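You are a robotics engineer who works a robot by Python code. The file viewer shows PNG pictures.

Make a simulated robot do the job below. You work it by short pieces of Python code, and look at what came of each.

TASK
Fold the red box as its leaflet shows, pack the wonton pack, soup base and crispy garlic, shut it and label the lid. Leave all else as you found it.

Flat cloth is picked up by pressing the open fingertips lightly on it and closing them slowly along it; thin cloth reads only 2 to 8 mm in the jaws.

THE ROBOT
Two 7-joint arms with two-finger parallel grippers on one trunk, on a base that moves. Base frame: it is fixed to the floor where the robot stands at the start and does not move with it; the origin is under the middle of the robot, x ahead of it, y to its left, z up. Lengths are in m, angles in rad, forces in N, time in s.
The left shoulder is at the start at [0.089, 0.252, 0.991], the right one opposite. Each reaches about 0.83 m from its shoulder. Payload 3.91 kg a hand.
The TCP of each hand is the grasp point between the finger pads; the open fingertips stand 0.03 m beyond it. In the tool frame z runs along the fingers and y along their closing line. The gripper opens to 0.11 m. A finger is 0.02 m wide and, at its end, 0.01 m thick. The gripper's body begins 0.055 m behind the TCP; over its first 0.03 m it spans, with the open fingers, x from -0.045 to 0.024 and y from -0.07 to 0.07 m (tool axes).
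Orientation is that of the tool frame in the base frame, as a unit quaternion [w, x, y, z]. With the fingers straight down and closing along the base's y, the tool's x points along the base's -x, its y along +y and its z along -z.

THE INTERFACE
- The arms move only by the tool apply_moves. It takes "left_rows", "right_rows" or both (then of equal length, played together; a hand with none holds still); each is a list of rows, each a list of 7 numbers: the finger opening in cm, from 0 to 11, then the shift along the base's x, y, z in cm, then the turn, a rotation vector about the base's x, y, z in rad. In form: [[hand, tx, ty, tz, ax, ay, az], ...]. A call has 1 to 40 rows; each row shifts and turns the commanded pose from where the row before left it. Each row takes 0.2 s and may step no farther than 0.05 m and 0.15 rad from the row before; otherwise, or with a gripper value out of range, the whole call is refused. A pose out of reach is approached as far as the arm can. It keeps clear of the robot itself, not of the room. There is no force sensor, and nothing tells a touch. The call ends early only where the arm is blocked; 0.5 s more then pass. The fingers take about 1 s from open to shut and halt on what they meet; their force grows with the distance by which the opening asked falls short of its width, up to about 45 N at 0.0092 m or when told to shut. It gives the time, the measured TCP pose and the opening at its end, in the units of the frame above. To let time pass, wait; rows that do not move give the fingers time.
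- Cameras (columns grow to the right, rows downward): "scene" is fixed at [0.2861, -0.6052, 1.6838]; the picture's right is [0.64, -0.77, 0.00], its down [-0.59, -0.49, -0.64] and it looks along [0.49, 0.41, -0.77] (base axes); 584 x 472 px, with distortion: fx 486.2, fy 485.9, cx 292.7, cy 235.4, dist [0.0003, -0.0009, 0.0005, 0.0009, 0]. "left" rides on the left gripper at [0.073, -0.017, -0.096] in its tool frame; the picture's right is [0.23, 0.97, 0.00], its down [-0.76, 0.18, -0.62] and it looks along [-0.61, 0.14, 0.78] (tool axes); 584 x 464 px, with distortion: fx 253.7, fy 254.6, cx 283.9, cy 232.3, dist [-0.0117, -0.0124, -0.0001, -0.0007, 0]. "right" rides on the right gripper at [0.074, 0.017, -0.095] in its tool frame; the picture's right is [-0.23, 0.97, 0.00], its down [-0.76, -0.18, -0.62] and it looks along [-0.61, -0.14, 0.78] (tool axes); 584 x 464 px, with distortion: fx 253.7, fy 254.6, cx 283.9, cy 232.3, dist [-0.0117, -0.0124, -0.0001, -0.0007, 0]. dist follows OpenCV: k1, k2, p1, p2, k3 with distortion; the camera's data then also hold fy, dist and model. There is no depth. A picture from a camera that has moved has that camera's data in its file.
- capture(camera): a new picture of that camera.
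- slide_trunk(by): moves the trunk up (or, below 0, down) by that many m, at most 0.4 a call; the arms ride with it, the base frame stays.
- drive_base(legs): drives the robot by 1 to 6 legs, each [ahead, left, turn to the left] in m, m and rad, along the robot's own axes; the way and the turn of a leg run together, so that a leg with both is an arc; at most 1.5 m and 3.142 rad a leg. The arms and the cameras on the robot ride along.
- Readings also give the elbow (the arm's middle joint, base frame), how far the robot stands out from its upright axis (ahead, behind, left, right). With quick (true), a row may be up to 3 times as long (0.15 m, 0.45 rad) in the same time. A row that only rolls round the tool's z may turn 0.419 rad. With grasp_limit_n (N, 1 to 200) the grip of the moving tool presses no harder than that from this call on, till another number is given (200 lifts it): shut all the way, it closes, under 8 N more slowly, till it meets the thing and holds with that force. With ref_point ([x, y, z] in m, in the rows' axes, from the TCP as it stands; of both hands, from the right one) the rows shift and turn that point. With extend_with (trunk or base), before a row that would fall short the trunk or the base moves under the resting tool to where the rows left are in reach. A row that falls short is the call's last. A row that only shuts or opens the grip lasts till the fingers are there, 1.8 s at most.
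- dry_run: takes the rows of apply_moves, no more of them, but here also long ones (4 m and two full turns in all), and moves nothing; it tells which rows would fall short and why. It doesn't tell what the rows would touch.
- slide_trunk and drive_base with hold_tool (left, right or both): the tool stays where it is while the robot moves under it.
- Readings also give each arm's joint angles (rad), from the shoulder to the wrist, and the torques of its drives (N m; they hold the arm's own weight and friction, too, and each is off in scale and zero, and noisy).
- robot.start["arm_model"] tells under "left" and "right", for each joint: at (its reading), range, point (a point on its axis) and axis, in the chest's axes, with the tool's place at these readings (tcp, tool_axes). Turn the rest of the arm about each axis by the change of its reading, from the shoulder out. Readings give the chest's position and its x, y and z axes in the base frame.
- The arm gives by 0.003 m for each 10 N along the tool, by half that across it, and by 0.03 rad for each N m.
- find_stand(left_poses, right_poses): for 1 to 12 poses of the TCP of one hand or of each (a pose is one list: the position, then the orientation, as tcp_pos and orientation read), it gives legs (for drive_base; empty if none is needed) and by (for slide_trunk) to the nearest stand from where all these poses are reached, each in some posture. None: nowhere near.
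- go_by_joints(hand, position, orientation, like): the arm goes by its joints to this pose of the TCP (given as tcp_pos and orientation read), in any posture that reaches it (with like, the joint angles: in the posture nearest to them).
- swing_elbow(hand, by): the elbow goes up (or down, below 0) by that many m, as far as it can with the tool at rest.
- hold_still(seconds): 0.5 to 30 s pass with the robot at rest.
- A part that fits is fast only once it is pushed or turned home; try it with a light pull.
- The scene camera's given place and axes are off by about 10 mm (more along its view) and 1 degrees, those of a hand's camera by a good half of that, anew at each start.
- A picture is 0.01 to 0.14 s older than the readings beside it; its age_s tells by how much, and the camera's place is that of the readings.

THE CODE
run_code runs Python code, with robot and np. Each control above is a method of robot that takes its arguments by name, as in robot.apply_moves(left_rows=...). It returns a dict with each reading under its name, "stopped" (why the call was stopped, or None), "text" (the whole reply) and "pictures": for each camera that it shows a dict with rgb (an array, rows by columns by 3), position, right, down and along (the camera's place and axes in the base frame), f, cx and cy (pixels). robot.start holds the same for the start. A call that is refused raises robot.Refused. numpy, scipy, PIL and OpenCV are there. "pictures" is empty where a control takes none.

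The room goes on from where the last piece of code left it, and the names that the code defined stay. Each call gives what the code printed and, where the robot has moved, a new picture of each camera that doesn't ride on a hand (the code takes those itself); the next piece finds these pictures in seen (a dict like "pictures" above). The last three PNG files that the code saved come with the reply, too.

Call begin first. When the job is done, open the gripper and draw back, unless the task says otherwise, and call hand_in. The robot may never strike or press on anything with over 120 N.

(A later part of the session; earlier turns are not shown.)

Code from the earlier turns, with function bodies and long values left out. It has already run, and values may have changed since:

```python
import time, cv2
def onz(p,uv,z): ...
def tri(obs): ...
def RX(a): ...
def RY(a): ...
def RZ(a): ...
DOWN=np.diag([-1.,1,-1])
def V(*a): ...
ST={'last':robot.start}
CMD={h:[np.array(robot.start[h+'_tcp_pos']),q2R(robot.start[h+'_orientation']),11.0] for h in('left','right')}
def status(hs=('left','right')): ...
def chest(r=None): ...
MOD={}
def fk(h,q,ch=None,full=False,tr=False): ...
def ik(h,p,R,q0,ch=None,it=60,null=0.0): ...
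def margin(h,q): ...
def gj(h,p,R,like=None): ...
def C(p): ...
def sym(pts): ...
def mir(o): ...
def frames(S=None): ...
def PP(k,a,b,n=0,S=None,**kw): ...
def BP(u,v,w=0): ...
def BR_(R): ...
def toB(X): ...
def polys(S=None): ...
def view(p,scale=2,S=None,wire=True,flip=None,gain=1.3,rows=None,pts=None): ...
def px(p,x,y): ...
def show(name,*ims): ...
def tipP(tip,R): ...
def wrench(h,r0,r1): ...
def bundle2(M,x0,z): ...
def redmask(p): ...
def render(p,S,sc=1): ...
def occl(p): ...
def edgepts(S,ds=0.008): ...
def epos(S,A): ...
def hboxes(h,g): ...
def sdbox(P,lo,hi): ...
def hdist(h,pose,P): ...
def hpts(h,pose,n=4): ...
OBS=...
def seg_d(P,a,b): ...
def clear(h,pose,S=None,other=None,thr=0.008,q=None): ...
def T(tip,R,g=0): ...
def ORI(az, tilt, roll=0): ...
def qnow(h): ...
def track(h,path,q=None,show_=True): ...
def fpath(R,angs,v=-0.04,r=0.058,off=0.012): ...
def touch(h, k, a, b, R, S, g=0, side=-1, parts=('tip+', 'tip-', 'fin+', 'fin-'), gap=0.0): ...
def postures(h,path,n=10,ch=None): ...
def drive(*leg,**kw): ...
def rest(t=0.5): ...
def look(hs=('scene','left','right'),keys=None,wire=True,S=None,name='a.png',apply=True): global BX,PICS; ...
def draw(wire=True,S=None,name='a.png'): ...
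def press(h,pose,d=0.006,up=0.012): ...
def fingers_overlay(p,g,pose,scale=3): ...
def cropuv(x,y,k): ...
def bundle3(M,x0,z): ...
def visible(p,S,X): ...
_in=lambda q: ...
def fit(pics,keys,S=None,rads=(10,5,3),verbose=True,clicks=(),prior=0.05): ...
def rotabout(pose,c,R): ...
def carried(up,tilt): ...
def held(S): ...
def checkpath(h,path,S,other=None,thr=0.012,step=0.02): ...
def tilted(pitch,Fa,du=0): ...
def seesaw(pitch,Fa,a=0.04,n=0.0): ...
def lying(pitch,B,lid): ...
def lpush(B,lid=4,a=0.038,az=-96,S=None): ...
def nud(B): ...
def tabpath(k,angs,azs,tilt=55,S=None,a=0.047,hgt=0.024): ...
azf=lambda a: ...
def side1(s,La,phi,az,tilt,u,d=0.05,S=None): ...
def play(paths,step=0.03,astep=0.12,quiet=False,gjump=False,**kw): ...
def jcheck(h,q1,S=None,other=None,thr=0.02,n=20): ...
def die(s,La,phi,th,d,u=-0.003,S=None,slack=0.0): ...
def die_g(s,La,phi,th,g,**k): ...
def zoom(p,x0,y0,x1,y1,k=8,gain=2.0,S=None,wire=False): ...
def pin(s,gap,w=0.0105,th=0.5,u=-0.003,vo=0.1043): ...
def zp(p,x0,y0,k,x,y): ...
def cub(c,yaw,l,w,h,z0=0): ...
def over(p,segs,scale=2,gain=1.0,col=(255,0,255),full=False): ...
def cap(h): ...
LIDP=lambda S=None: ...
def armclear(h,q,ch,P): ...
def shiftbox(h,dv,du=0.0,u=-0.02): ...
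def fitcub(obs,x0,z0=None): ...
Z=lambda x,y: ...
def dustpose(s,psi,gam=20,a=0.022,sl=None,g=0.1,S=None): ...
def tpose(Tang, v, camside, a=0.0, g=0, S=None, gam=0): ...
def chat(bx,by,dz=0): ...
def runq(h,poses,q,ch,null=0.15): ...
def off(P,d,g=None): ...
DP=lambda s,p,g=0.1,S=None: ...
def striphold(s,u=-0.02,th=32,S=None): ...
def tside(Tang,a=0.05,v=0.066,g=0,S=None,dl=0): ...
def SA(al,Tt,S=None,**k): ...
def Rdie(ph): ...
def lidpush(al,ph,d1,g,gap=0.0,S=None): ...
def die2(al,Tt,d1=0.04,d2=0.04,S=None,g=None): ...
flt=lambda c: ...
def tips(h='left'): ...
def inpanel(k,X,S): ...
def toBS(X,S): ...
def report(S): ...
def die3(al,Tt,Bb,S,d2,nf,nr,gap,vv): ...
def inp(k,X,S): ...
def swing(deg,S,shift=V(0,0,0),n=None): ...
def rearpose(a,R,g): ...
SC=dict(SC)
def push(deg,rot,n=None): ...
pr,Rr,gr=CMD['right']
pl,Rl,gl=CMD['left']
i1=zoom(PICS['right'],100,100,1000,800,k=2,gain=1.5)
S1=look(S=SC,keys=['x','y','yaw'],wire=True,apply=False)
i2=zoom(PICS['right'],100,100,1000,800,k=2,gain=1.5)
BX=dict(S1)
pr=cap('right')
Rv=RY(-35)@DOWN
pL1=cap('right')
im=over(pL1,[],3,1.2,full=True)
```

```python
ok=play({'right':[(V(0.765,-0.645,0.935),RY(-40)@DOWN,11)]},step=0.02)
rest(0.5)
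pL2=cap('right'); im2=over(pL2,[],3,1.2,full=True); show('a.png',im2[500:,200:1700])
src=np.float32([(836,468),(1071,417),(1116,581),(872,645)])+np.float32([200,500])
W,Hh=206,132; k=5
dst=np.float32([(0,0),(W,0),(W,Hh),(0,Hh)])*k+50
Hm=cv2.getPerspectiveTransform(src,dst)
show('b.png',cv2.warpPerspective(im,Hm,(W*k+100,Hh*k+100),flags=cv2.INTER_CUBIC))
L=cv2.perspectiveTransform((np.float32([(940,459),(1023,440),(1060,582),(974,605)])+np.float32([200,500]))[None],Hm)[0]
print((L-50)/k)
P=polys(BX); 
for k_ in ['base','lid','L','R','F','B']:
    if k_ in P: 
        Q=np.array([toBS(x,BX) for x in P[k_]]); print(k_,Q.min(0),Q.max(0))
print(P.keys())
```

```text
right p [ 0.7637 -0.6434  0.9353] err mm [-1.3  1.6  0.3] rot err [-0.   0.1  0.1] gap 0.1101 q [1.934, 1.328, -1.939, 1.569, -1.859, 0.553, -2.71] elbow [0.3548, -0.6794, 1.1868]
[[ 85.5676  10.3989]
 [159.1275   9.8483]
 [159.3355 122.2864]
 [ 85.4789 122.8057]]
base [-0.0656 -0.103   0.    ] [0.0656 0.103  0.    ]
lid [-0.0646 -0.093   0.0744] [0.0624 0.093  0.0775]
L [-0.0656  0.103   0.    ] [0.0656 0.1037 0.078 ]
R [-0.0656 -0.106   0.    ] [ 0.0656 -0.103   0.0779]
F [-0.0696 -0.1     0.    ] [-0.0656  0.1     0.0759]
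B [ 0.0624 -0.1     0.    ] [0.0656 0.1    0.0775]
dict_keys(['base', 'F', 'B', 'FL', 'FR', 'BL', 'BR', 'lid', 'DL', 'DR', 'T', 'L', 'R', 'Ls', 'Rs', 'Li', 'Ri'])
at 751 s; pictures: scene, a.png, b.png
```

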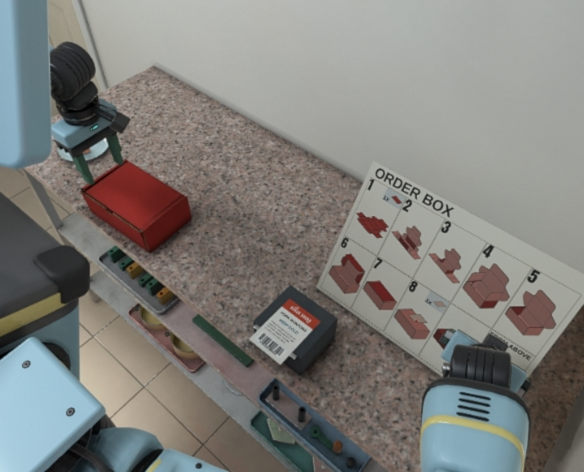

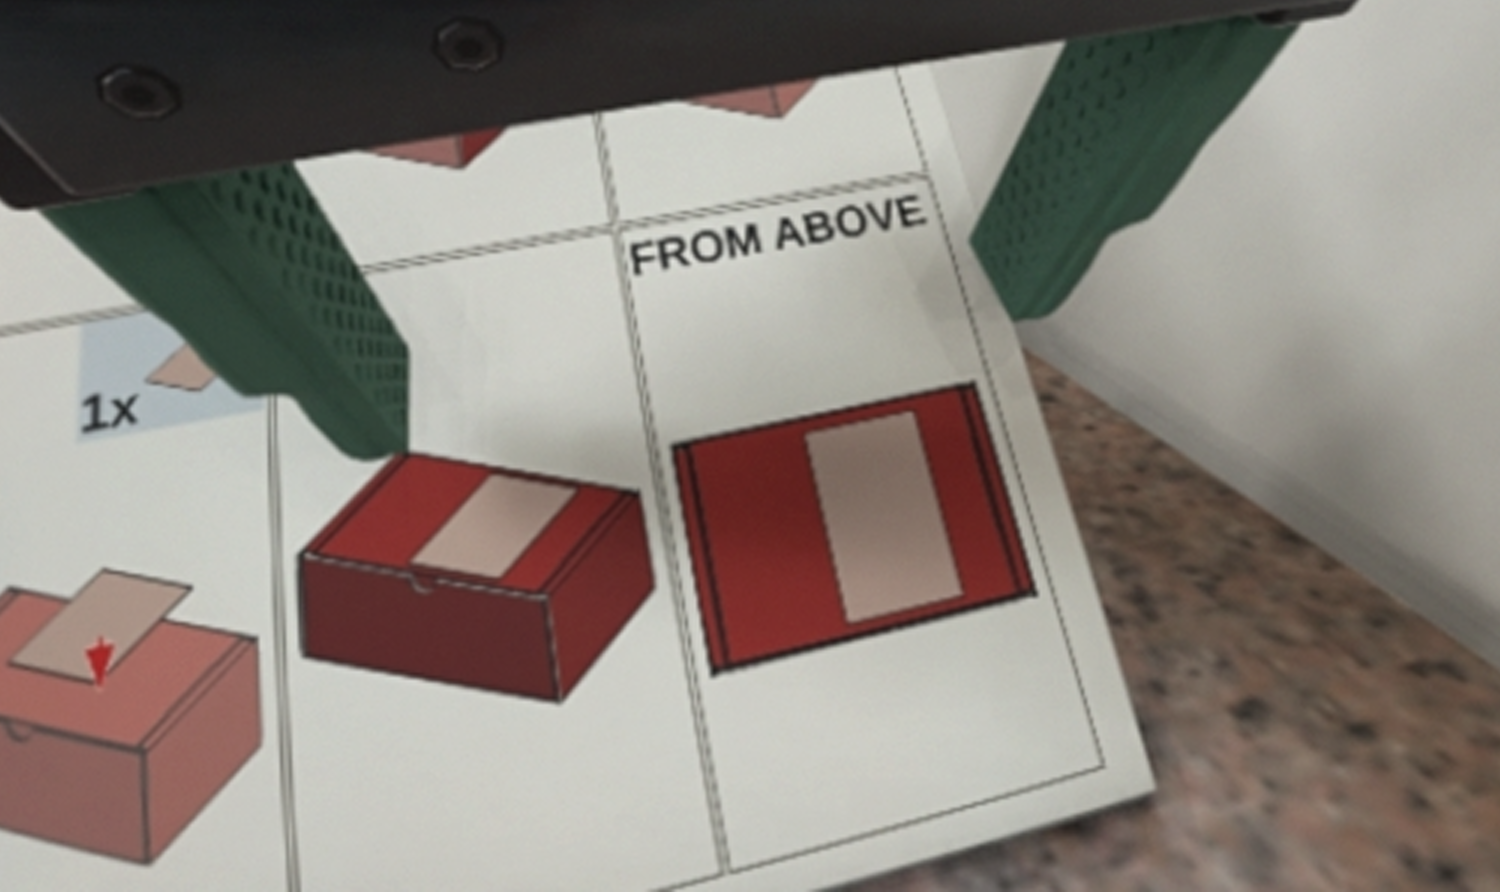

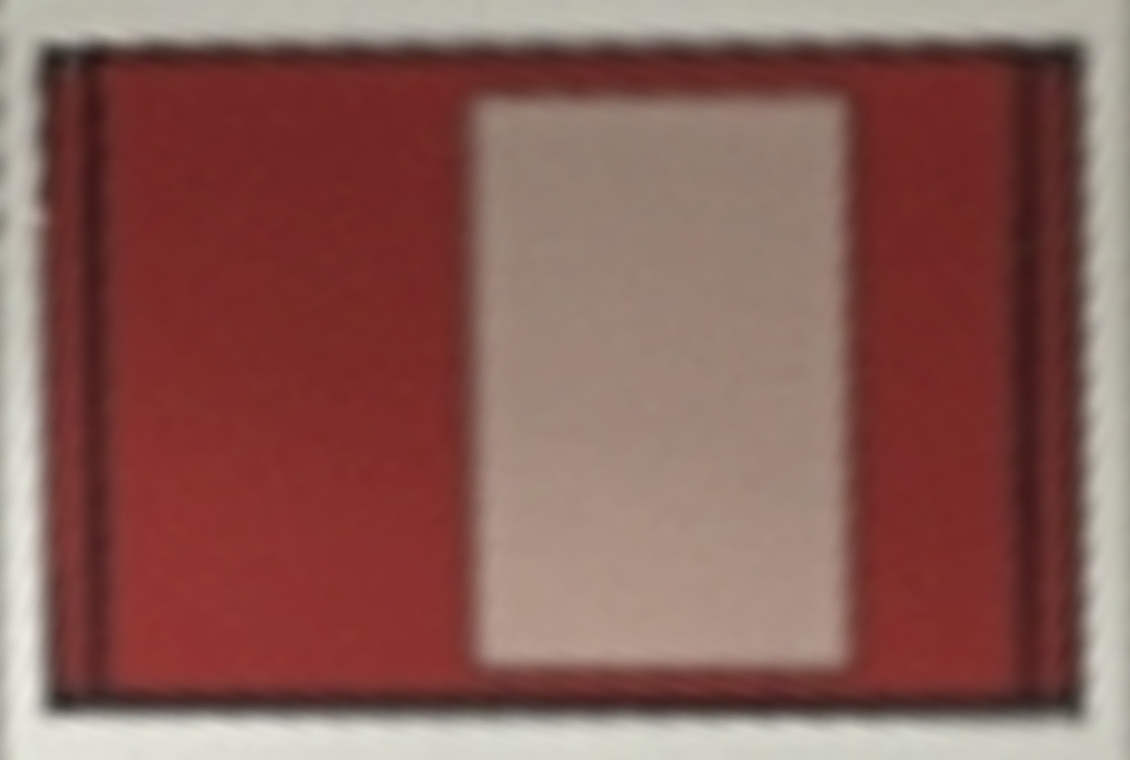

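```python
play({'right':[(V(0.66,-0.56,1.02),RY(-20)@DOWN,11),(V(0.64,-0.335,0.99),RY(-5)@DOWN,11)]},step=0.03)
rest(0.5); pD1=cap('right')
play({'right':[(V(0.57,-0.335,0.96),RY(-35)@DOWN,11)]},step=0.03)
rest(0.5); pD2=cap('right')
LB=np.array([V(0.563,-0.372,0.876),V(0.563,-0.296,0.876),V(0.675,-0.296,0.876),V(0.675,-0.372,0.876)])
segs=[(LB[i],LB[(i+1)%4]) for i in range(4)]
show('a.png',over(pD1,segs,3,1.2,full=True)[500:,200:1500]); show('b.png',over(pD2,segs,3,1.2,full=True)[500:,200:1500])
```

```text
right p [ 0.6386 -0.3329  0.9924] err mm [-1.4  2.1  2.4] rot err [ 0.   0.1 -0.1] gap 0.1101 q [2.155, 0.871, -1.888, 2.091, -1.593, 1.346, -1.932] elbow [0.4818, -0.6025, 1.2421]
STOPPED None ['right hand out of reach, approached as far as the arm can: row 4 (row 4: joint 4 at its end (1 is at the shoulder); short by 0.004 m and 0.017 rad)']
right p [ 0.5867 -0.3315  0.9686] err mm [16.7  3.5  8.6] rot err [ 0.1  7.3 -0.2] gap 0.1101 q [2.089, 0.983, -2.004, 2.51, -2.255, 1.333, -1.491] elbow [0.4549, -0.6268, 1.215]
at 757 s; pictures: scene, a.png, b.png
```

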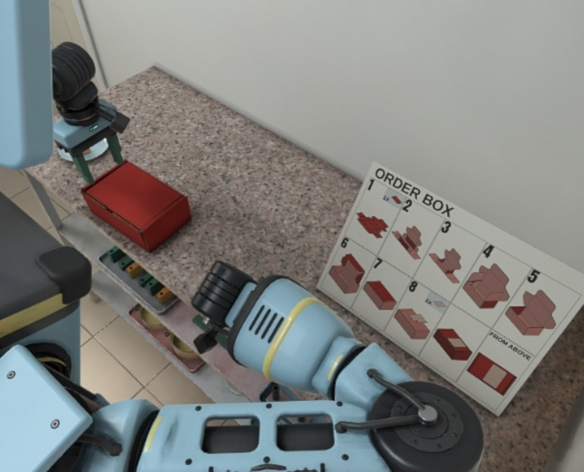

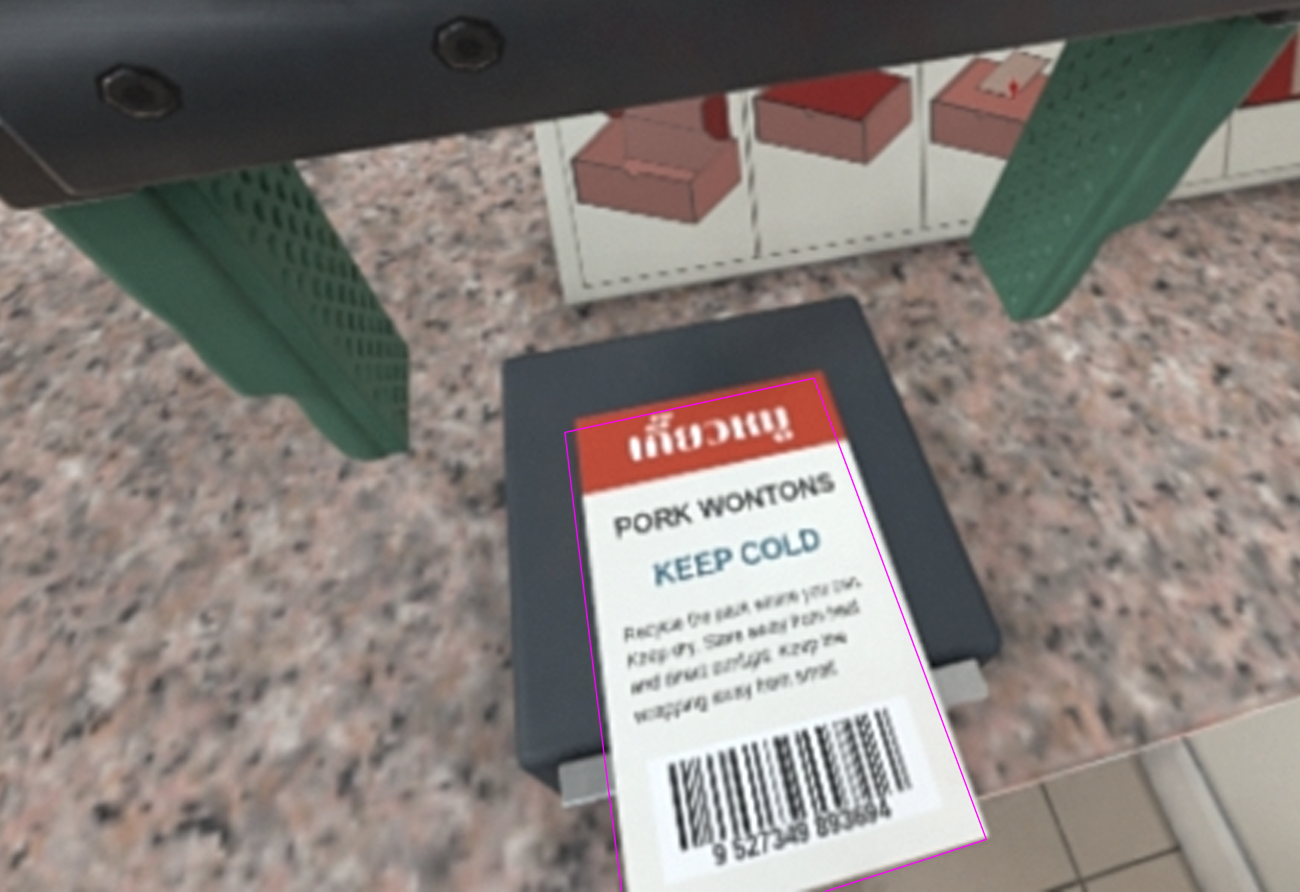

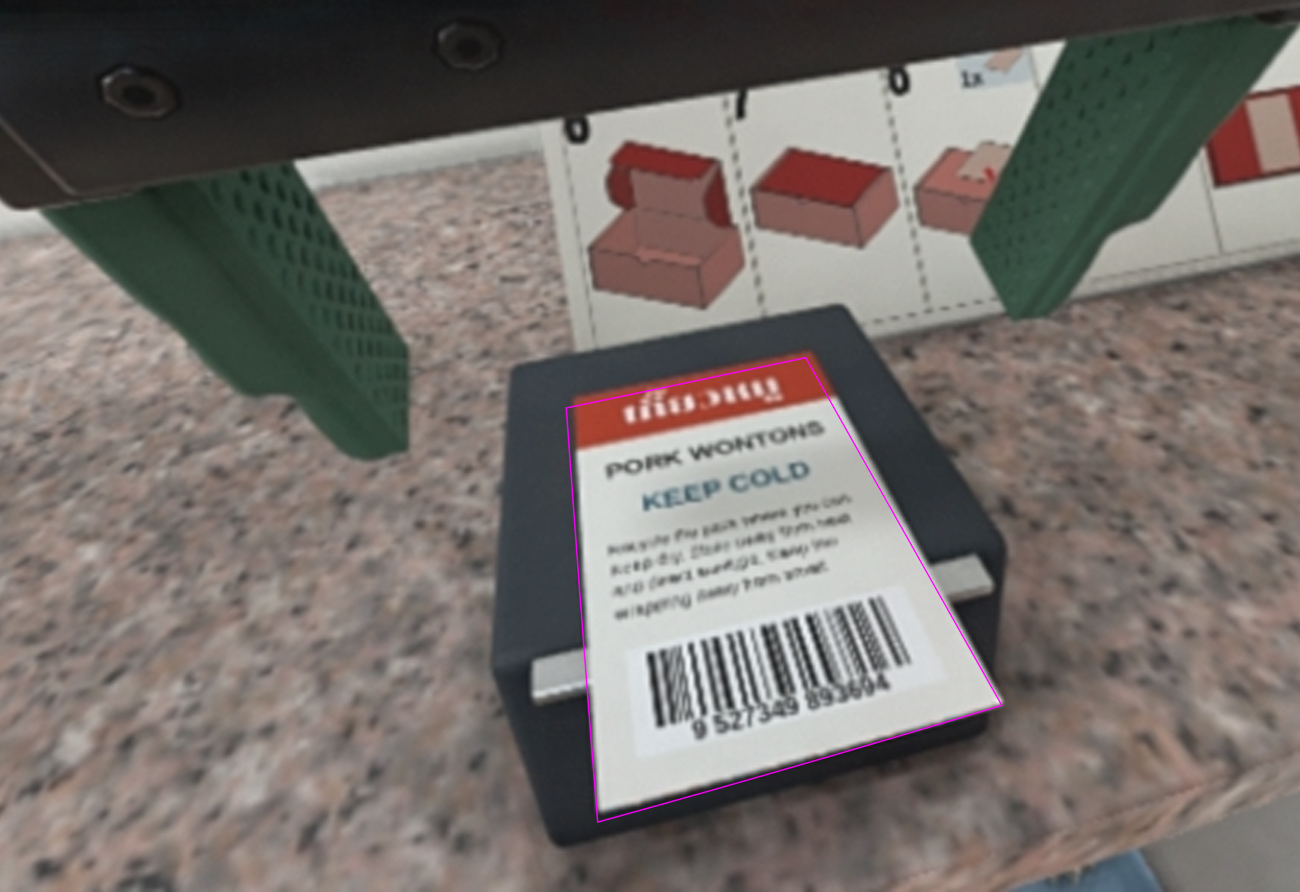

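```python
def cp(x,y): return np.array([(x+200+.5)/3-.5,(y+500+.5)/3-.5])
A={'fl':((575,418),(573,397)),'fr':((822,370),(812,351)),'nr':((985,838),(1003,702)),'barL':((561,802),(532,697)),'barR':((987,691),(993,583)),'hl':((584,493),(577,450)),'hr':((847,438),(836,396))}
for k,(a,b) in A.items(): print(k,tri([(pD1,cp(*a)),(pD2,cp(*b))]))
print('nl',onz(pD2,cp(599,812),0.876))
def Rlab(pitch,yaw=0,s=1): return RZ(yaw)@RY(pitch)@RX(90*s)@RY(-90)@DOWN   # pitch>0: fingers point down
print(Rlab(0),Rlab(10))
print(OBS if not isinstance(OBS,dict) else OBS.keys())
print(chest())
```

```text
fl (array([ 0.7364, -0.38  ,  0.9776]), [9.282590338666504, 7.26752264437048])
fr (array([ 0.7368, -0.3069,  0.9737]), [0.6118192943745011, 0.5015092592459364])
nr (array([ 0.7011, -0.2892,  1.0686]), [27.297062661446635, 15.755604313710581])
barL (array([ 0.7074, -0.3772,  1.0603]), [33.56259751564322, 20.950195758472436])
barR (array([ 0.7315, -0.2798,  1.0457]), [19.93607569334287, 13.024822482925352])
hl (array([ 0.7451, -0.3807,  0.9938]), [11.362723250763027, 8.614201252664367])
hr (array([ 0.7476, -0.3027,  0.9872]), [2.124806840376089, 1.6322241729031157])
nl [-0.0769 -0.1471  0.876 ]
[[-0.  0.  1.]
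 [ 1.  0.  0.]
 [-0.  1. -0.]] [[-0.      0.1736  0.9848]
 [ 1.      0.      0.    ]
 [-0.      0.9848 -0.1736]]
dict_keys(['table', 'disp', 'label', 'wall', 'plate'])
(array([ 0.2308, -0.1119,  1.2013]), array([[ 0.9384,  0.0024,  0.3454],
       [-0.0023,  1.    , -0.0008],
       [-0.3454,  0.    ,  0.9384]]))
at 757 s; pictures: none, as the robot has not moved
```

```python
print(pD1['_v'],pD2['_v'])
def cp(p,x,y): return px(p,x+200,y+500)
for k,(a,b) in A.items(): print(k,tri([(pD1,cp(pD1,*a)),(pD2,cp(pD2,*b))]), onz(pD1,cp(pD1,*a),0.876), onz(pD2,cp(pD2,*b),0.876))
print('nl',onz(pD2,cp(pD2,599,812),0.876))
c0,C0=chest()
for dx in [0,-0.08,-0.14]:
  for dy in [0,0.1,0.2]:
    for s in [1,-1]:
        print(dx,dy,s)
        ch=(c0+V(dx,dy,0),C0)
        postures('right',[(V(0.50,-0.335,0.876),Rlab(0,0,s),3),(V(0.57,-0.335,0.876),Rlab(0,0,s),3),(V(0.52,-0.335,0.93),Rlab(0,0,s),3),(V(0.59,-0.335,0.90),Rlab(15,0,s),3)],n=6,ch=ch)
```

```text
(3, True, 1392, 1752) (3, True, 1392, 1752)
fl (array([ 0.6782, -0.2991,  0.8768]), [0.6026911607552163, 0.5999489075634495]) [ 0.6786 -0.2995  0.876 ] [ 0.6792 -0.2985  0.876 ]
fr (array([ 0.6766, -0.375 ,  0.8766]), [0.20282998988063963, 0.2215702038908185]) [ 0.6769 -0.3754  0.876 ] [ 0.6773 -0.3751  0.876 ]
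nr (array([ 0.5631, -0.3721,  0.8766]), [0.4960806555484481, 0.5273442825201741]) [ 0.5632 -0.3719  0.876 ] [ 0.5634 -0.3726  0.876 ]
barL (array([ 0.5901, -0.285 ,  0.8733]), [0.5769000567657205, 0.6417190942494372]) [ 0.5898 -0.2857  0.876 ] [ 0.5882 -0.2851  0.876 ]
barR (array([ 0.5881, -0.3854,  0.8739]), [0.12358070641424657, 0.15598871527460562]) [ 0.5878 -0.3847  0.876 ] [ 0.5866 -0.3843  0.876 ]
hl (array([ 0.6561, -0.2988,  0.8756]), [0.6374595768222645, 0.6467911764587395]) [ 0.6559 -0.2993  0.876 ] [ 0.6556 -0.2983  0.876 ]
hr (array([ 0.6542, -0.3747,  0.8763]), [0.35865266168564486, 0.37784892145580107]) [ 0.6543 -0.3751  0.876 ] [ 0.6545 -0.3745  0.876 ]
nl [ 0.5644 -0.2965  0.876 ]
0 0 1
   m 0.08 [-0.52 -0.03 -0.09  2.27  0.18  0.18  1.31] elb [ 0.01 -0.35  0.96] end [-0.2  -0.17 -0.03  2.39  0.05 -0.53  1.36]
0 0 -1
   m 0.08 [-0.17  0.76 -0.73  2.27 -1.58 -0.98  0.22] elb [ 0.14 -0.58  0.96] end [ 0.11  0.72 -0.63  2.39 -0.77 -0.98 -0.35]
   m 0.08 [-0.52 -0.04 -0.08  2.27  0.13  0.18 -1.79] elb [ 0.01 -0.35  0.96] end [-0.19 -0.08 -0.07  2.39 -0.09 -0.53 -1.58]
   m 0.08 [-0.53 -0.11 -0.04  2.27 -0.36  0.19 -1.32] elb [ 0.01 -0.32  0.96] end [-0.17  0.1  -0.16  2.39 -0.34 -0.58 -1.23]
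0 0.1 1
   m 0.10 [-0.54  0.19  0.14  2.25  0.28  0.2   1.52] elb [ 0.01 -0.33  0.97] end [-0.19  0.14  0.2   2.36  0.31 -0.52  1.48]
0 0.1 -1
   m 0.10 [-0.46  0.9  -0.32  2.25 -1.65 -0.86  0.56] elb [ 0.11 -0.52  1.03] end [-0.12  1.03 -0.34  2.36 -0.75 -0.82 -0.02]
   m 0.10 [-0.54  0.21  0.13  2.25  0.39  0.21 -1.72] elb [ 0.02 -0.34  0.97] end [-0.2   0.18  0.18  2.36  0.25 -0.51 -1.57]
   m 0.10 [-0.5   0.02  0.24  2.25 -0.65  0.24 -0.74] elb [ 0.02 -0.28  0.95] end [-0.24  0.61 -0.03  2.36 -0.42 -0.56 -0.63]
0 0.2 1
   m 0.24 [-0.58  0.43  0.32  2.12  0.44  0.31  1.67] elb [ 0.03 -0.31  0.99] end [-0.28  0.46  0.37  2.22  0.57 -0.37  1.58]
0 0.2 -1
   m 0.24 [-0.38  0.02  0.58  2.12 -1.02  0.49 -0.18] elb [ 0.05 -0.18  0.93] end [-0.49  1.04  0.16  2.22 -0.79 -0.48  0.17]
   m 0.24 [-0.48  0.19  0.46  2.12 -0.57  0.33 -0.57] elb [ 0.03 -0.24  0.96] end [-0.41  0.81  0.24  2.22 -0.41 -0.33 -0.35]
-0.08 0 1
   m 0.19 [-0.26 -0.07 -0.05  2.18 -0.07 -0.    1.55] elb [ 0.   -0.34  0.91] end [ 0.08 -0.05 -0.07  2.21 -0.12 -0.63  1.61]
-0.08 0 -1
   m 0.19 [-0.2   0.28 -0.28  2.18 -1.48 -0.38 -0.01] elb [ 0.02 -0.45  0.91] end [ 0.24  0.51 -0.46  2.21 -0.52 -0.84 -0.64]
   m 0.19 [-0.26 -0.07 -0.05  2.18 -0.8  -0.   -0.86] elb [ 0.   -0.34  0.91] end [ 0.17  0.36 -0.33  2.21 -0.45 -0.76 -0.86]
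   m 0.19 [ 0.04  0.69 -0.68  2.18 -1.36 -0.88  0.12] elb [ 0.11 -0.56  0.93] end [ 0.36  0.68 -0.65  2.21 -0.58 -0.96 -0.41]
-0.08 0.1 1
   m 0.22 [-0.27  0.19  0.12  2.16  0.24  0.02  1.56] elb [ 0.   -0.33  0.91] end [ 0.08  0.17  0.14  2.18  0.24 -0.61  1.54]
-0.08 0.1 -1
   m 0.22 [-0.26  0.14  0.15  2.16 -1.17  0.05 -0.2 ] elb [ 0.   -0.31  0.91] end [ 0.15  0.84 -0.33  2.18 -0.45 -0.7  -0.37]
   m 0.22 [-0.27  0.19  0.12  2.16  0.27  0.02 -1.62] elb [ 0.   -0.33  0.91] end [ 0.07  0.24  0.1   2.18  0.17 -0.6  -1.47]
   m 0.22 [-0.26  0.17  0.13  2.16 -0.64  0.02 -0.71] elb [ 0.   -0.32  0.91] end [ 0.09  0.66 -0.17  2.18 -0.3  -0.63 -0.67]
-0.08 0.2 1
   m 0.35 [-0.31  0.46  0.25  2.03  0.49  0.14  1.6 ] elb [ 0.01 -0.32  0.94] end [ 0.03  0.45  0.28  2.06  0.55 -0.49  1.54]
-0.08 0.2 -1
   m 0.35 [-0.17  0.11  0.48  2.03 -1.32  0.38  0.07] elb [ 0.03 -0.21  0.9 ] end [-0.01  1.15 -0.2   2.06 -0.61 -0.53  0.11]
   m 0.35 [-0.38  0.94 -0.04  2.03 -1.63 -0.61  0.84] elb [ 0.06 -0.43  1.03] end [ 0.03  1.2  -0.27  2.06 -0.65 -0.56  0.2 ]
   m 0.35 [-0.27  0.34  0.33  2.03 -0.54  0.14 -0.57] elb [ 0.01 -0.28  0.93] end [-0.05  0.91  0.    2.06 -0.28 -0.41 -0.41]
-0.14 0 1
   m 0.32 [-0.07 -0.07 -0.05  2.07 -0.16 -0.09  1.65] elb [ 0.   -0.34  0.88] end [ 0.27 -0.   -0.09  2.04 -0.14 -0.66  1.7 ]
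-0.14 0 -1
   m 0.32 [-0.05  0.06 -0.14  2.07 -1.01 -0.18 -0.56] elb [ 0.   -0.38  0.88] end [ 0.39  0.43 -0.44  2.04 -0.42 -0.8  -0.74]
   m 0.32 [-0.07 -0.07 -0.05  2.07 -0.19 -0.09 -1.46] elb [ 0.   -0.34  0.88] end [ 0.28  0.1  -0.16  2.04 -0.22 -0.68 -1.27]
   m 0.11 [-0.06  0.02 -0.11  2.07  2.28  0.14  2.4 ] elb [ 0.   -0.37  0.88] end [ 0.36  0.36 -0.37  2.04  2.76  0.77  2.3 ]
-0.14 0.1 1
   m 0.34 [-0.07  0.19  0.1   2.05  0.21 -0.07  1.58] elb [ 0.   -0.33  0.88] end [ 0.26  0.18  0.09  2.02  0.21 -0.63  1.56]
   m 0.13 [-0.06  0.12  0.14  2.05 -2.25  0.11 -2.29] elb [ 0.   -0.31  0.88] end [ 0.32 -0.1   0.3   2.02 -2.73  0.73 -2.05]
-0.14 0.1 -1
   m 0.34 [-0.07  0.19  0.1   2.05  0.2  -0.07 -1.56] elb [ 0.   -0.33  0.88] end [ 0.26  0.27  0.03  2.02  0.13 -0.61 -1.41]
   m 0.34 [-0.08  0.25  0.05  2.05 -0.66 -0.08 -0.66] elb [ 0.   -0.35  0.89] end [ 0.32  0.67 -0.29  2.02 -0.24 -0.64 -0.66]
   m 0.34 [ 0.12  0.91 -0.55  2.05 -1.26 -0.77  0.38] elb [ 0.08 -0.52  0.98] end [ 0.52  0.95 -0.67  2.02 -0.44 -0.75 -0.17]
-0.14 0.2 1
   m 0.47 [-0.11  0.47  0.19  1.93  0.49  0.05  1.58] elb [ 0.   -0.32  0.92] end [ 0.24  0.45  0.19  1.9   0.52 -0.52  1.53]
   m 0.12 [-0.01  0.17  0.41  1.93 -1.52  0.32 -2.88] elb [ 0.02 -0.23  0.88] end [ 0.31  0.21  0.36  1.9  -2.46  0.67 -2.  ]
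-0.14 0.2 -1
   m 0.47 [-0.11  0.48  0.19  1.93  0.62  0.06 -1.67] elb [ 0.   -0.32  0.92] end [ 0.23  0.49  0.16  1.9   0.48 -0.5  -1.54]
   m 0.47 [-0.09  1.   -0.24  1.93 -1.46 -0.61  0.75] elb [ 0.06 -0.44  1.02] end [ 0.41  1.15 -0.54  1.9  -0.51 -0.52  0.09]
   m 0.47 [-0.1   0.43  0.22  1.93 -0.52  0.05 -0.58] elb [ 0.   -0.31  0.91] end [ 0.24  0.93 -0.2   1.9  -0.19 -0.42 -0.46]
at 757 s; pictures: none, as the robot has not moved
```

```python
LC=np.array([V(0.5644,-0.2965,0.8765),V(0.5631,-0.3721,0.8765),V(0.6766,-0.375,0.8765),V(0.6782,-0.2991,0.8765)])
LYAW=-1.35; LN=(LC[0]+LC[1])/2
print(ST['last']['robot x, y, heading'])
b0=V(0.2007,-0.1099,0)
for bx,by in [(0.06,-0.11),(0.06,-0.02),(0.1,-0.02)]:
    ch=(c0+V(bx,by,0)-b0,C0)
    for q0 in [[-0.09,1.0,-0.24,1.93,-1.46,-0.61,-2.39],[0.04,0.69,-0.68,2.18,-1.36,-0.88,-3.0],[0.04,0.69,-0.68,2.18,1.78,0.88,0.12]]:
        q=np.array(q0); o=[]
        for P in [(V(0.49,-0.335,0.876),Rlab(0)),(V(0.55,-0.335,0.876),Rlab(0)),(V(0.50,-0.335,0.95),Rlab(0))]:
            q,e=ik('right',P[0],P[1],q,ch,it=40); o.append((np.round(q,2),round(e,4),np.round(fk('right',q,ch,True)[2][3],2)))
        print(bx,by,o[0],o[1][0],o[2][0])
for bx,by in [(0.12,0.2),(0.15,0.25),(0.18,0.25)]:
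    ch=(c0+V(bx,by,0)-b0,C0)
    print(bx,by)
    postures('right',[(V(0.52,0.135,0.94),Rlab(0,2),0),(V(0.595,0.135,0.90),Rlab(9,2),0),(V(0.54,0.135,0.91),Rlab(9,2),0)],n=10,ch=ch)
    postures('left',[(V(0.72,0.14,0.95),Rdie(0),0),(V(0.72,0.14,0.91),Rdie(0),0),(V(0.62,0.11,0.91),Rdie(0),0)],n=6,ch=ch)
```

```text
[0.2007, -0.1095, 0.003]
0.06 -0.11 (array([ 0.33,  0.77, -0.88,  2.09, -1.2 , -0.99, -2.98]), np.float64(0.0059), array([ 0.12, -0.58,  0.94])) [ 0.54  0.74 -0.95  1.96 -1.09 -0.96 -2.98] [ 0.89  0.97 -1.4   2.3  -0.92 -1.33 -2.98]
0.06 -0.11 (array([ 0.34,  0.77, -0.89,  2.09, -1.2 , -1.  , -2.98]), np.float64(0.0046), array([ 0.12, -0.58,  0.94])) [ 0.54  0.74 -0.95  1.96 -1.09 -0.96 -2.98] [ 0.89  0.97 -1.4   2.3  -0.92 -1.33 -2.98]
0.06 -0.11 (array([ 0.17,  0.64, -0.66,  2.09,  1.89,  0.81,  0.06]), np.float64(0.0), array([ 0.08, -0.55,  0.92])) [ 0.33  0.59 -0.65  1.96  2.    0.74  0.02] [ 0.24  0.69 -0.62  2.3   2.18  0.88 -0.22]
0.06 -0.02 (array([ 0.  ,  0.77, -0.39,  2.08, -1.3 , -0.65, -2.86]), np.float64(0.0), array([ 0.05, -0.5 ,  0.95])) [ 0.2   0.72 -0.43  1.95 -1.18 -0.57 -2.94] [ 0.17  1.04 -0.54  2.28 -0.98 -0.87 -2.98]
0.06 -0.02 (array([ 0.08,  0.88, -0.53,  2.08, -1.27, -0.77, -2.8 ]), np.float64(0.0), array([ 0.07, -0.52,  0.97])) [ 0.27  0.8  -0.55  1.95 -1.17 -0.67 -2.87] [ 0.17  1.04 -0.54  2.28 -0.98 -0.87 -2.98]
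0.06 -0.02 (array([ 0.08,  0.88, -0.53,  2.08,  1.87,  0.77,  0.34]), np.float64(0.0), array([ 0.07, -0.52,  0.97])) [ 0.26  0.8  -0.55  1.95  1.97  0.67  0.27] [ 0.11  0.98 -0.45  2.28  2.17  0.82  0.11]
0.1 -0.02 (array([-0.13,  0.8 , -0.37,  2.15, -1.39, -0.7 , -2.79]), np.float64(0.0), array([ 0.06, -0.51,  0.97])) [ 0.07  0.75 -0.4   2.04 -1.25 -0.61 -2.89] [-0.07  1.   -0.38  2.36 -1.08 -0.84 -2.98]
0.1 -0.02 (array([-0.04,  0.93, -0.53,  2.15, -1.35, -0.84, -2.75]), np.float64(0.0), array([ 0.09, -0.53,  0.99])) [ 0.15  0.86 -0.54  2.04 -1.24 -0.74 -2.83] [-0.04  1.04 -0.43  2.36 -1.08 -0.89 -2.95]
0.1 -0.02 (array([-0.04,  0.93, -0.53,  2.15,  1.79,  0.84,  0.39]), np.float64(0.0), array([ 0.09, -0.53,  0.99])) [ 0.14  0.86 -0.54  2.04  1.91  0.73  0.31] [-0.04  1.04 -0.42  2.36  2.06  0.88  0.19]
0.12 0.2
   m 0.31 [-0.05 -0.07 -0.6   2.17 -1.3  -0.51  2.52] elb [ 0.06 -0.01  0.88] end [ 0.02 -0.08 -0.58  2.13 -1.02 -0.63  2.3 ]
   m 0.09 [ 1.84 -0.26 -1.62  0.52 -1.59  1.49 -0.75] elb [0.48 0.33 1.17] end [ 1.8  -0.1  -1.69  1.13 -1.64  1.42 -0.29]
   m 0.05 [ 1.64 -0.32 -0.87  0.52  0.75 -1.68  2.3 ] elb [0.47 0.32 1.13] end [ 1.43 -0.16 -1.11  1.13  0.88 -1.79  2.71]
0.15 0.25
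   m 0.17 [-0.3  -0.23 -0.37  2.31 -0.85 -0.16  2.01] elb [0.03 0.08 0.92] end [-0.16 -0.1  -0.42  2.27 -0.81 -0.46  2.08]
0.18 0.25
   m 0.11 [-0.44 -0.29 -0.37  2.35 -0.61 -0.04  1.72] elb [0.02 0.1  0.95] end [-0.31 -0.19 -0.4   2.32 -0.75 -0.32  1.93]
   m 0.15 [ 1.86 -0.24 -1.67  0.82 -1.56  1.47 -0.47] elb [0.54 0.39 1.17] end [ 1.8  -0.19 -1.72  1.22 -1.64  1.41 -0.11]
   m 0.09 [ 1.58 -0.29 -1.05  0.82  0.9  -1.75  2.57] elb [0.53 0.38 1.1 ] end [ 1.44 -0.23 -1.25  1.22  0.97 -1.77  2.91]
at 757 s; pictures: none, as the robot has not moved
```

```python
play({'right':[(V(0.62,-0.38,1.03),RY(-10)@DOWN,3.0)]},step=0.03)
drive(-0.14,0.09,0)
status()
Ppre=(V(0.46,-0.335,0.93),Rlab(0,LYAW),3.0)
q1,e=ik('right',Ppre[0],Ppre[1],[0.08,0.88,-0.53,2.08,1.87,0.77,0.34],it=40); print(np.round(q1,2),e,margin('right',q1))
jcheck('right',q1,BX,CMD['left'])
print(MOD['right']['rng'])
```

```text
right p [ 0.6195 -0.3808  1.0295] err mm [-0.5 -0.8 -0.5] rot err [ 0.2 -0.3  0.5] gap 0.0297 q [2.267, 1.07, -1.895, 2.227, -1.614, 1.377, -2.004] elbow [0.4263, -0.643, 1.2499]
None [0.0659, -0.023, 0.002] [0.0896, -0.0224, 1.2018]
left p [0.4578 0.2    1.0483] err mm [0. 0. 0.] rot err [0. 0. 0.] gap 0.0606 q [2.224, 0.934, -1.775, 2.178, -1.407, 1.491, -0.316] elbow [0.3226, 0.4788, 1.2547]
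right p [ 0.4791 -0.2894  1.0283] err mm [0. 0. 0.] rot err [0. 0. 0.] gap 0.0297 q [2.267, 1.07, -1.897, 2.229, -1.62, 1.379, -1.998] elbow [0.286, -0.5524, 1.2487]
[-0.03  0.98 -0.46  2.31  2.    0.88  0.21] 0.00010510211306620924 [1.1216 1.3856 2.1075 0.2076 0.8607 1.1268 2.796 ]
joint path: range [ 0.281 -0.335  0.93 ] [ 0.4775 -0.1397  1.1748] {}
[[-1.1519  2.9671]
 [-0.4014  2.5656]
 [-2.5656  2.5656]
 [ 0.0349  2.5133]
 [-2.8623  2.8623]
 [-2.0071  2.0071]
 [-3.002   3.002 ]]
at 760 s; pictures: scene
```

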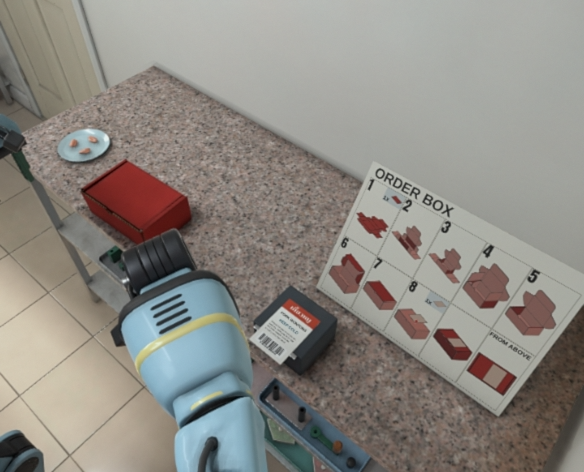

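```python
try:
    gj('right',Ppre[0],Ppre[1],like=q1)
except robot.Refused as e: print('refused',e)
rest(0.5); pr=cap('right'); segs=[(LC[i],LC[(i+1)%4]) for i in range(4)]
show('a.png',over(pr,segs,2,1.2,full=True))
```

```text
right p [ 0.4599 -0.3348  0.9303] err mm [-0.1  0.2  0.3] rot err [-0.1 -0.1  0. ] gap 0.0297 q [-0.038, 0.97, -0.449, 2.304, 1.997, 0.871, 0.201] elbow [0.0582, -0.5441, 1.0048]
at 766 s; pictures: scene, a.png
```

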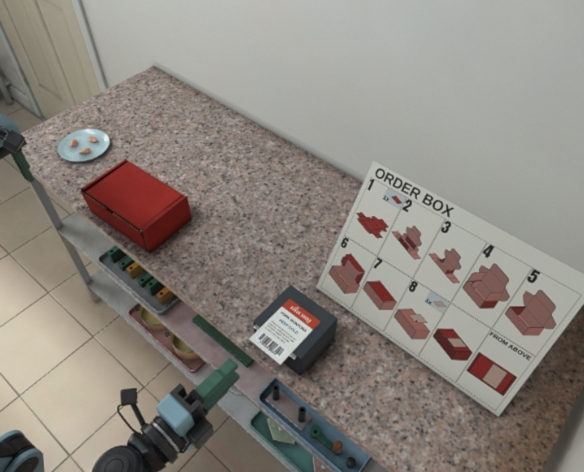

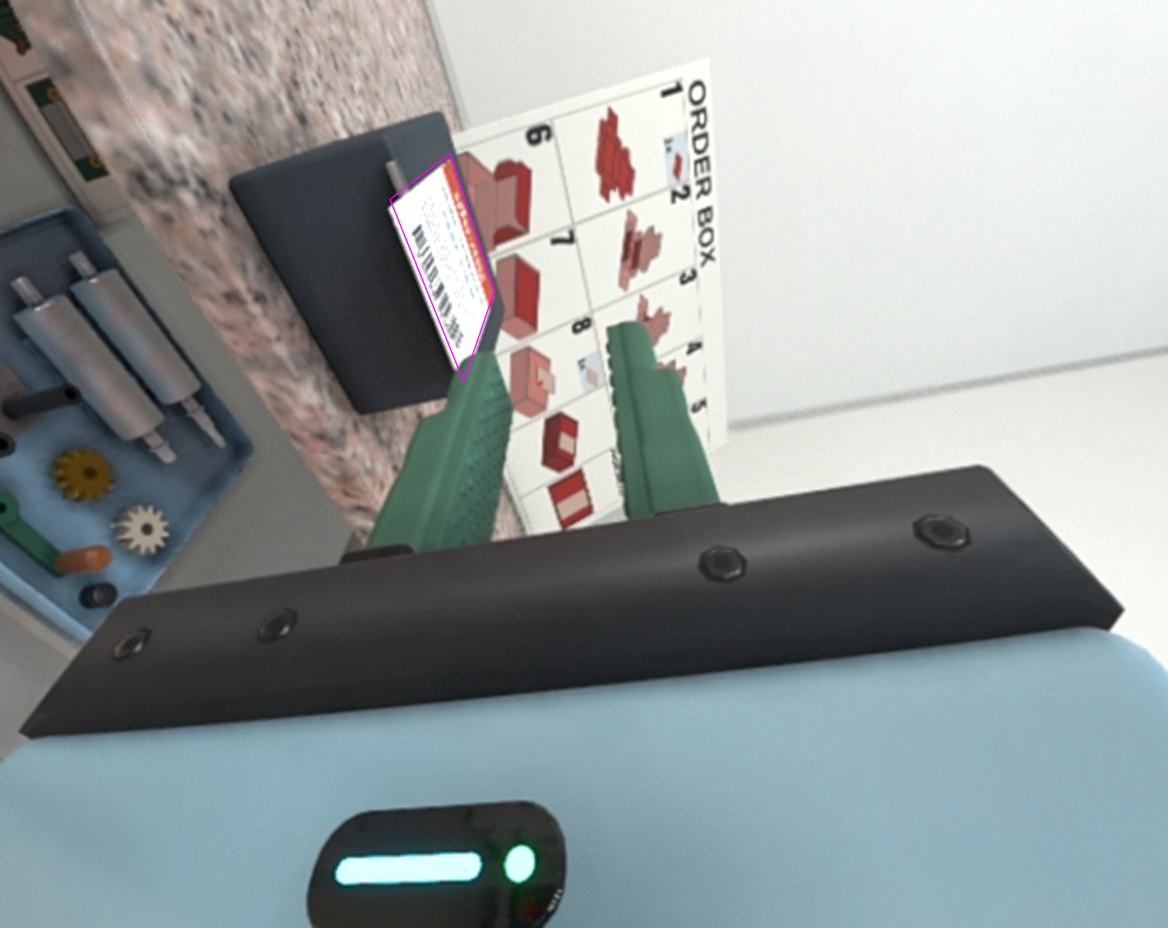

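```python
def camtop(az,tilt): return RZ(az)@RY(-tilt)@RZ(180)@DOWN
dL=RZ(LYAW)@V(1,0,0)
def Pgrip(ov,g,dz=0,pitch=0): 
    R=Rlab(pitch,LYAW); return (LN+dL*ov+V(0,0,dz)-0.03*R[:,2],R,g)
PLw=(V(0.545,-0.17,0.95),camtop(-88,60),8.0)
track('left',[(V(0.5,0.05,1.03),camtop(-90,30),8.0),PLw]); track('right',[Pgrip(-0.04,2.0),Pgrip(-0.008,2.0)])
print(clear('left',PLw,BX,Pgrip(0.018,2.0)))
play({'left':[(V(0.5,0.05,1.03),camtop(-90,30),8.0),PLw],'right':[Pgrip(-0.04,2.0),Pgrip(-0.008,2.0)]},step=0.025)
rest(0.5); pr=cap('right'); pl=cap('left')
def rot90(im): return np.ascontiguousarray(np.rot90(im,1))
show('a.png',rot90(over(pr,segs,4,1.2,full=True)[0:1100,500:1700])); show('b.png',over(pl,segs,3,1.2))
```

```text
left track: min margin 0.38 err 0.0000 [ 1.47  0.22 -1.41  1.49 -1.53  0.61 -0.56]
right track: min margin 0.32 err 0.0000 [ 0.17  0.79 -0.51  2.01  1.94  0.71  0.25]
{}
left p [ 0.5436 -0.1695  0.9502] err mm [-1.4  0.5  0.2] rot err [-0.4  0.1  0.2] gap 0.08 q [1.557, 0.236, -1.538, 1.491, -1.429, 0.506, -0.572] elbow [0.4176, 0.2791, 1.0778]
right p [ 0.5251 -0.3346  0.8766] err mm [-0.7 -1.2  0.1] rot err [ 0.3 -0.   0.3] gap 0.0195 q [0.176, 0.806, -0.52, 2.004, 1.936, 0.71, 0.271] elbow [0.0926, -0.5055, 0.9516]
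at 770 s; pictures: scene, a.png, b.png
```

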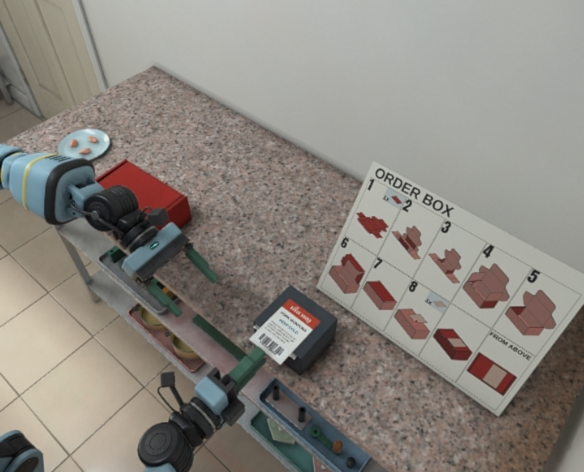

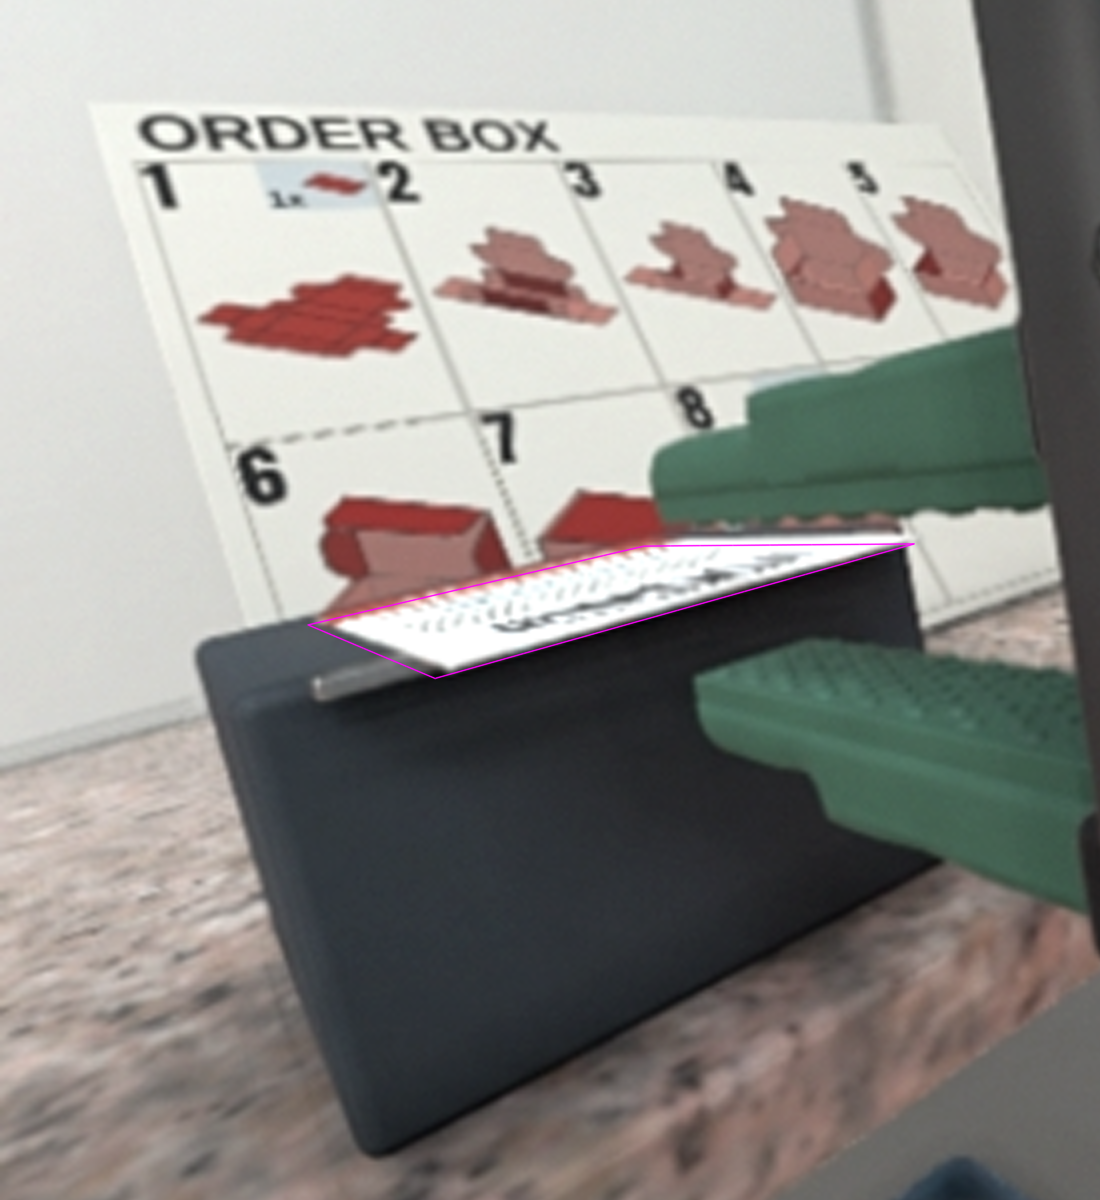

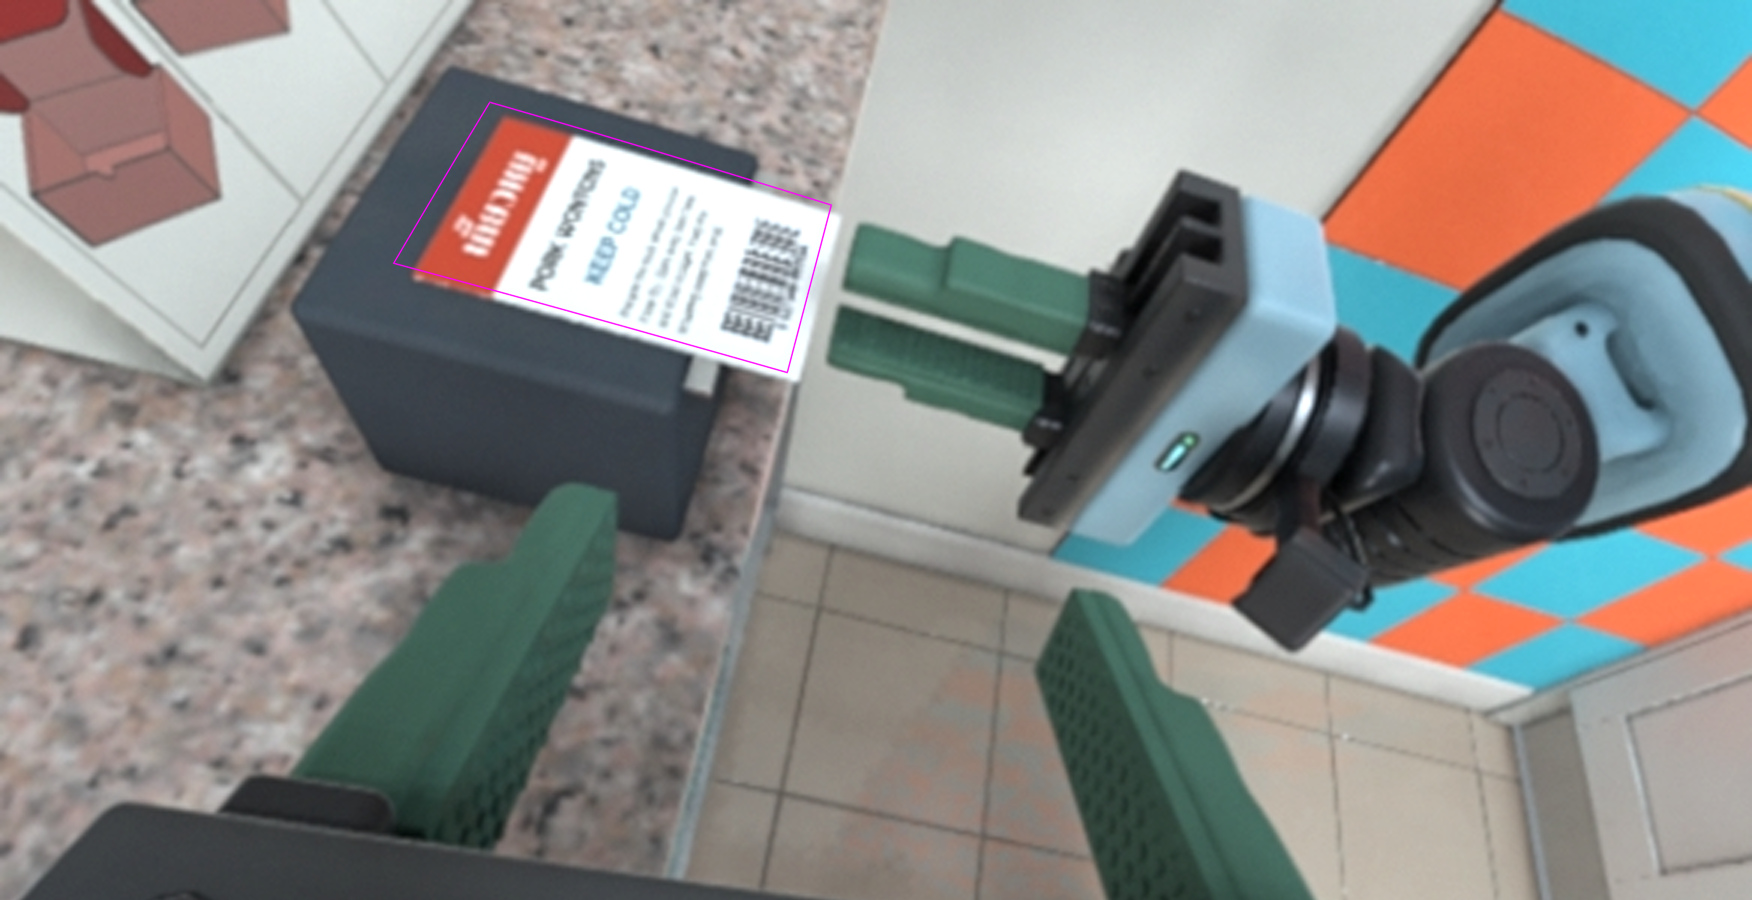

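```python
play({'right':[Pgrip(0.0175,2.0,0.001)]},step=0.008)
play({'right':[Pgrip(0.0175,0.8,0.001)]},step=0.008)
rest(0.6); pr=cap('right'); pl=cap('left')
show('a.png',rot90(over(pr,segs,4,1.0,full=True)[0:1100,700:1500])); show('b.png',over(pl,[],5,1.0)[100:900,600:2000])
```

```text
right p [ 0.5528 -0.3349  0.8771] err mm [ 1.5 -0.9 -0.4] rot err [ 0.2 -0.1  0.3] gap 0.0195 q [0.257, 0.777, -0.529, 1.944, 1.979, 0.672, 0.241] elbow [0.1107, -0.4968, 0.9499]
right p [ 0.5528 -0.3348  0.8771] err mm [ 1.5 -0.8 -0.4] rot err [ 0.2 -0.1  0.3] gap 0.0072 q [0.257, 0.777, -0.529, 1.943, 1.979, 0.672, 0.241] elbow [0.1117, -0.4939, 0.9462]
at 773 s; pictures: scene, a.png, b.png
```

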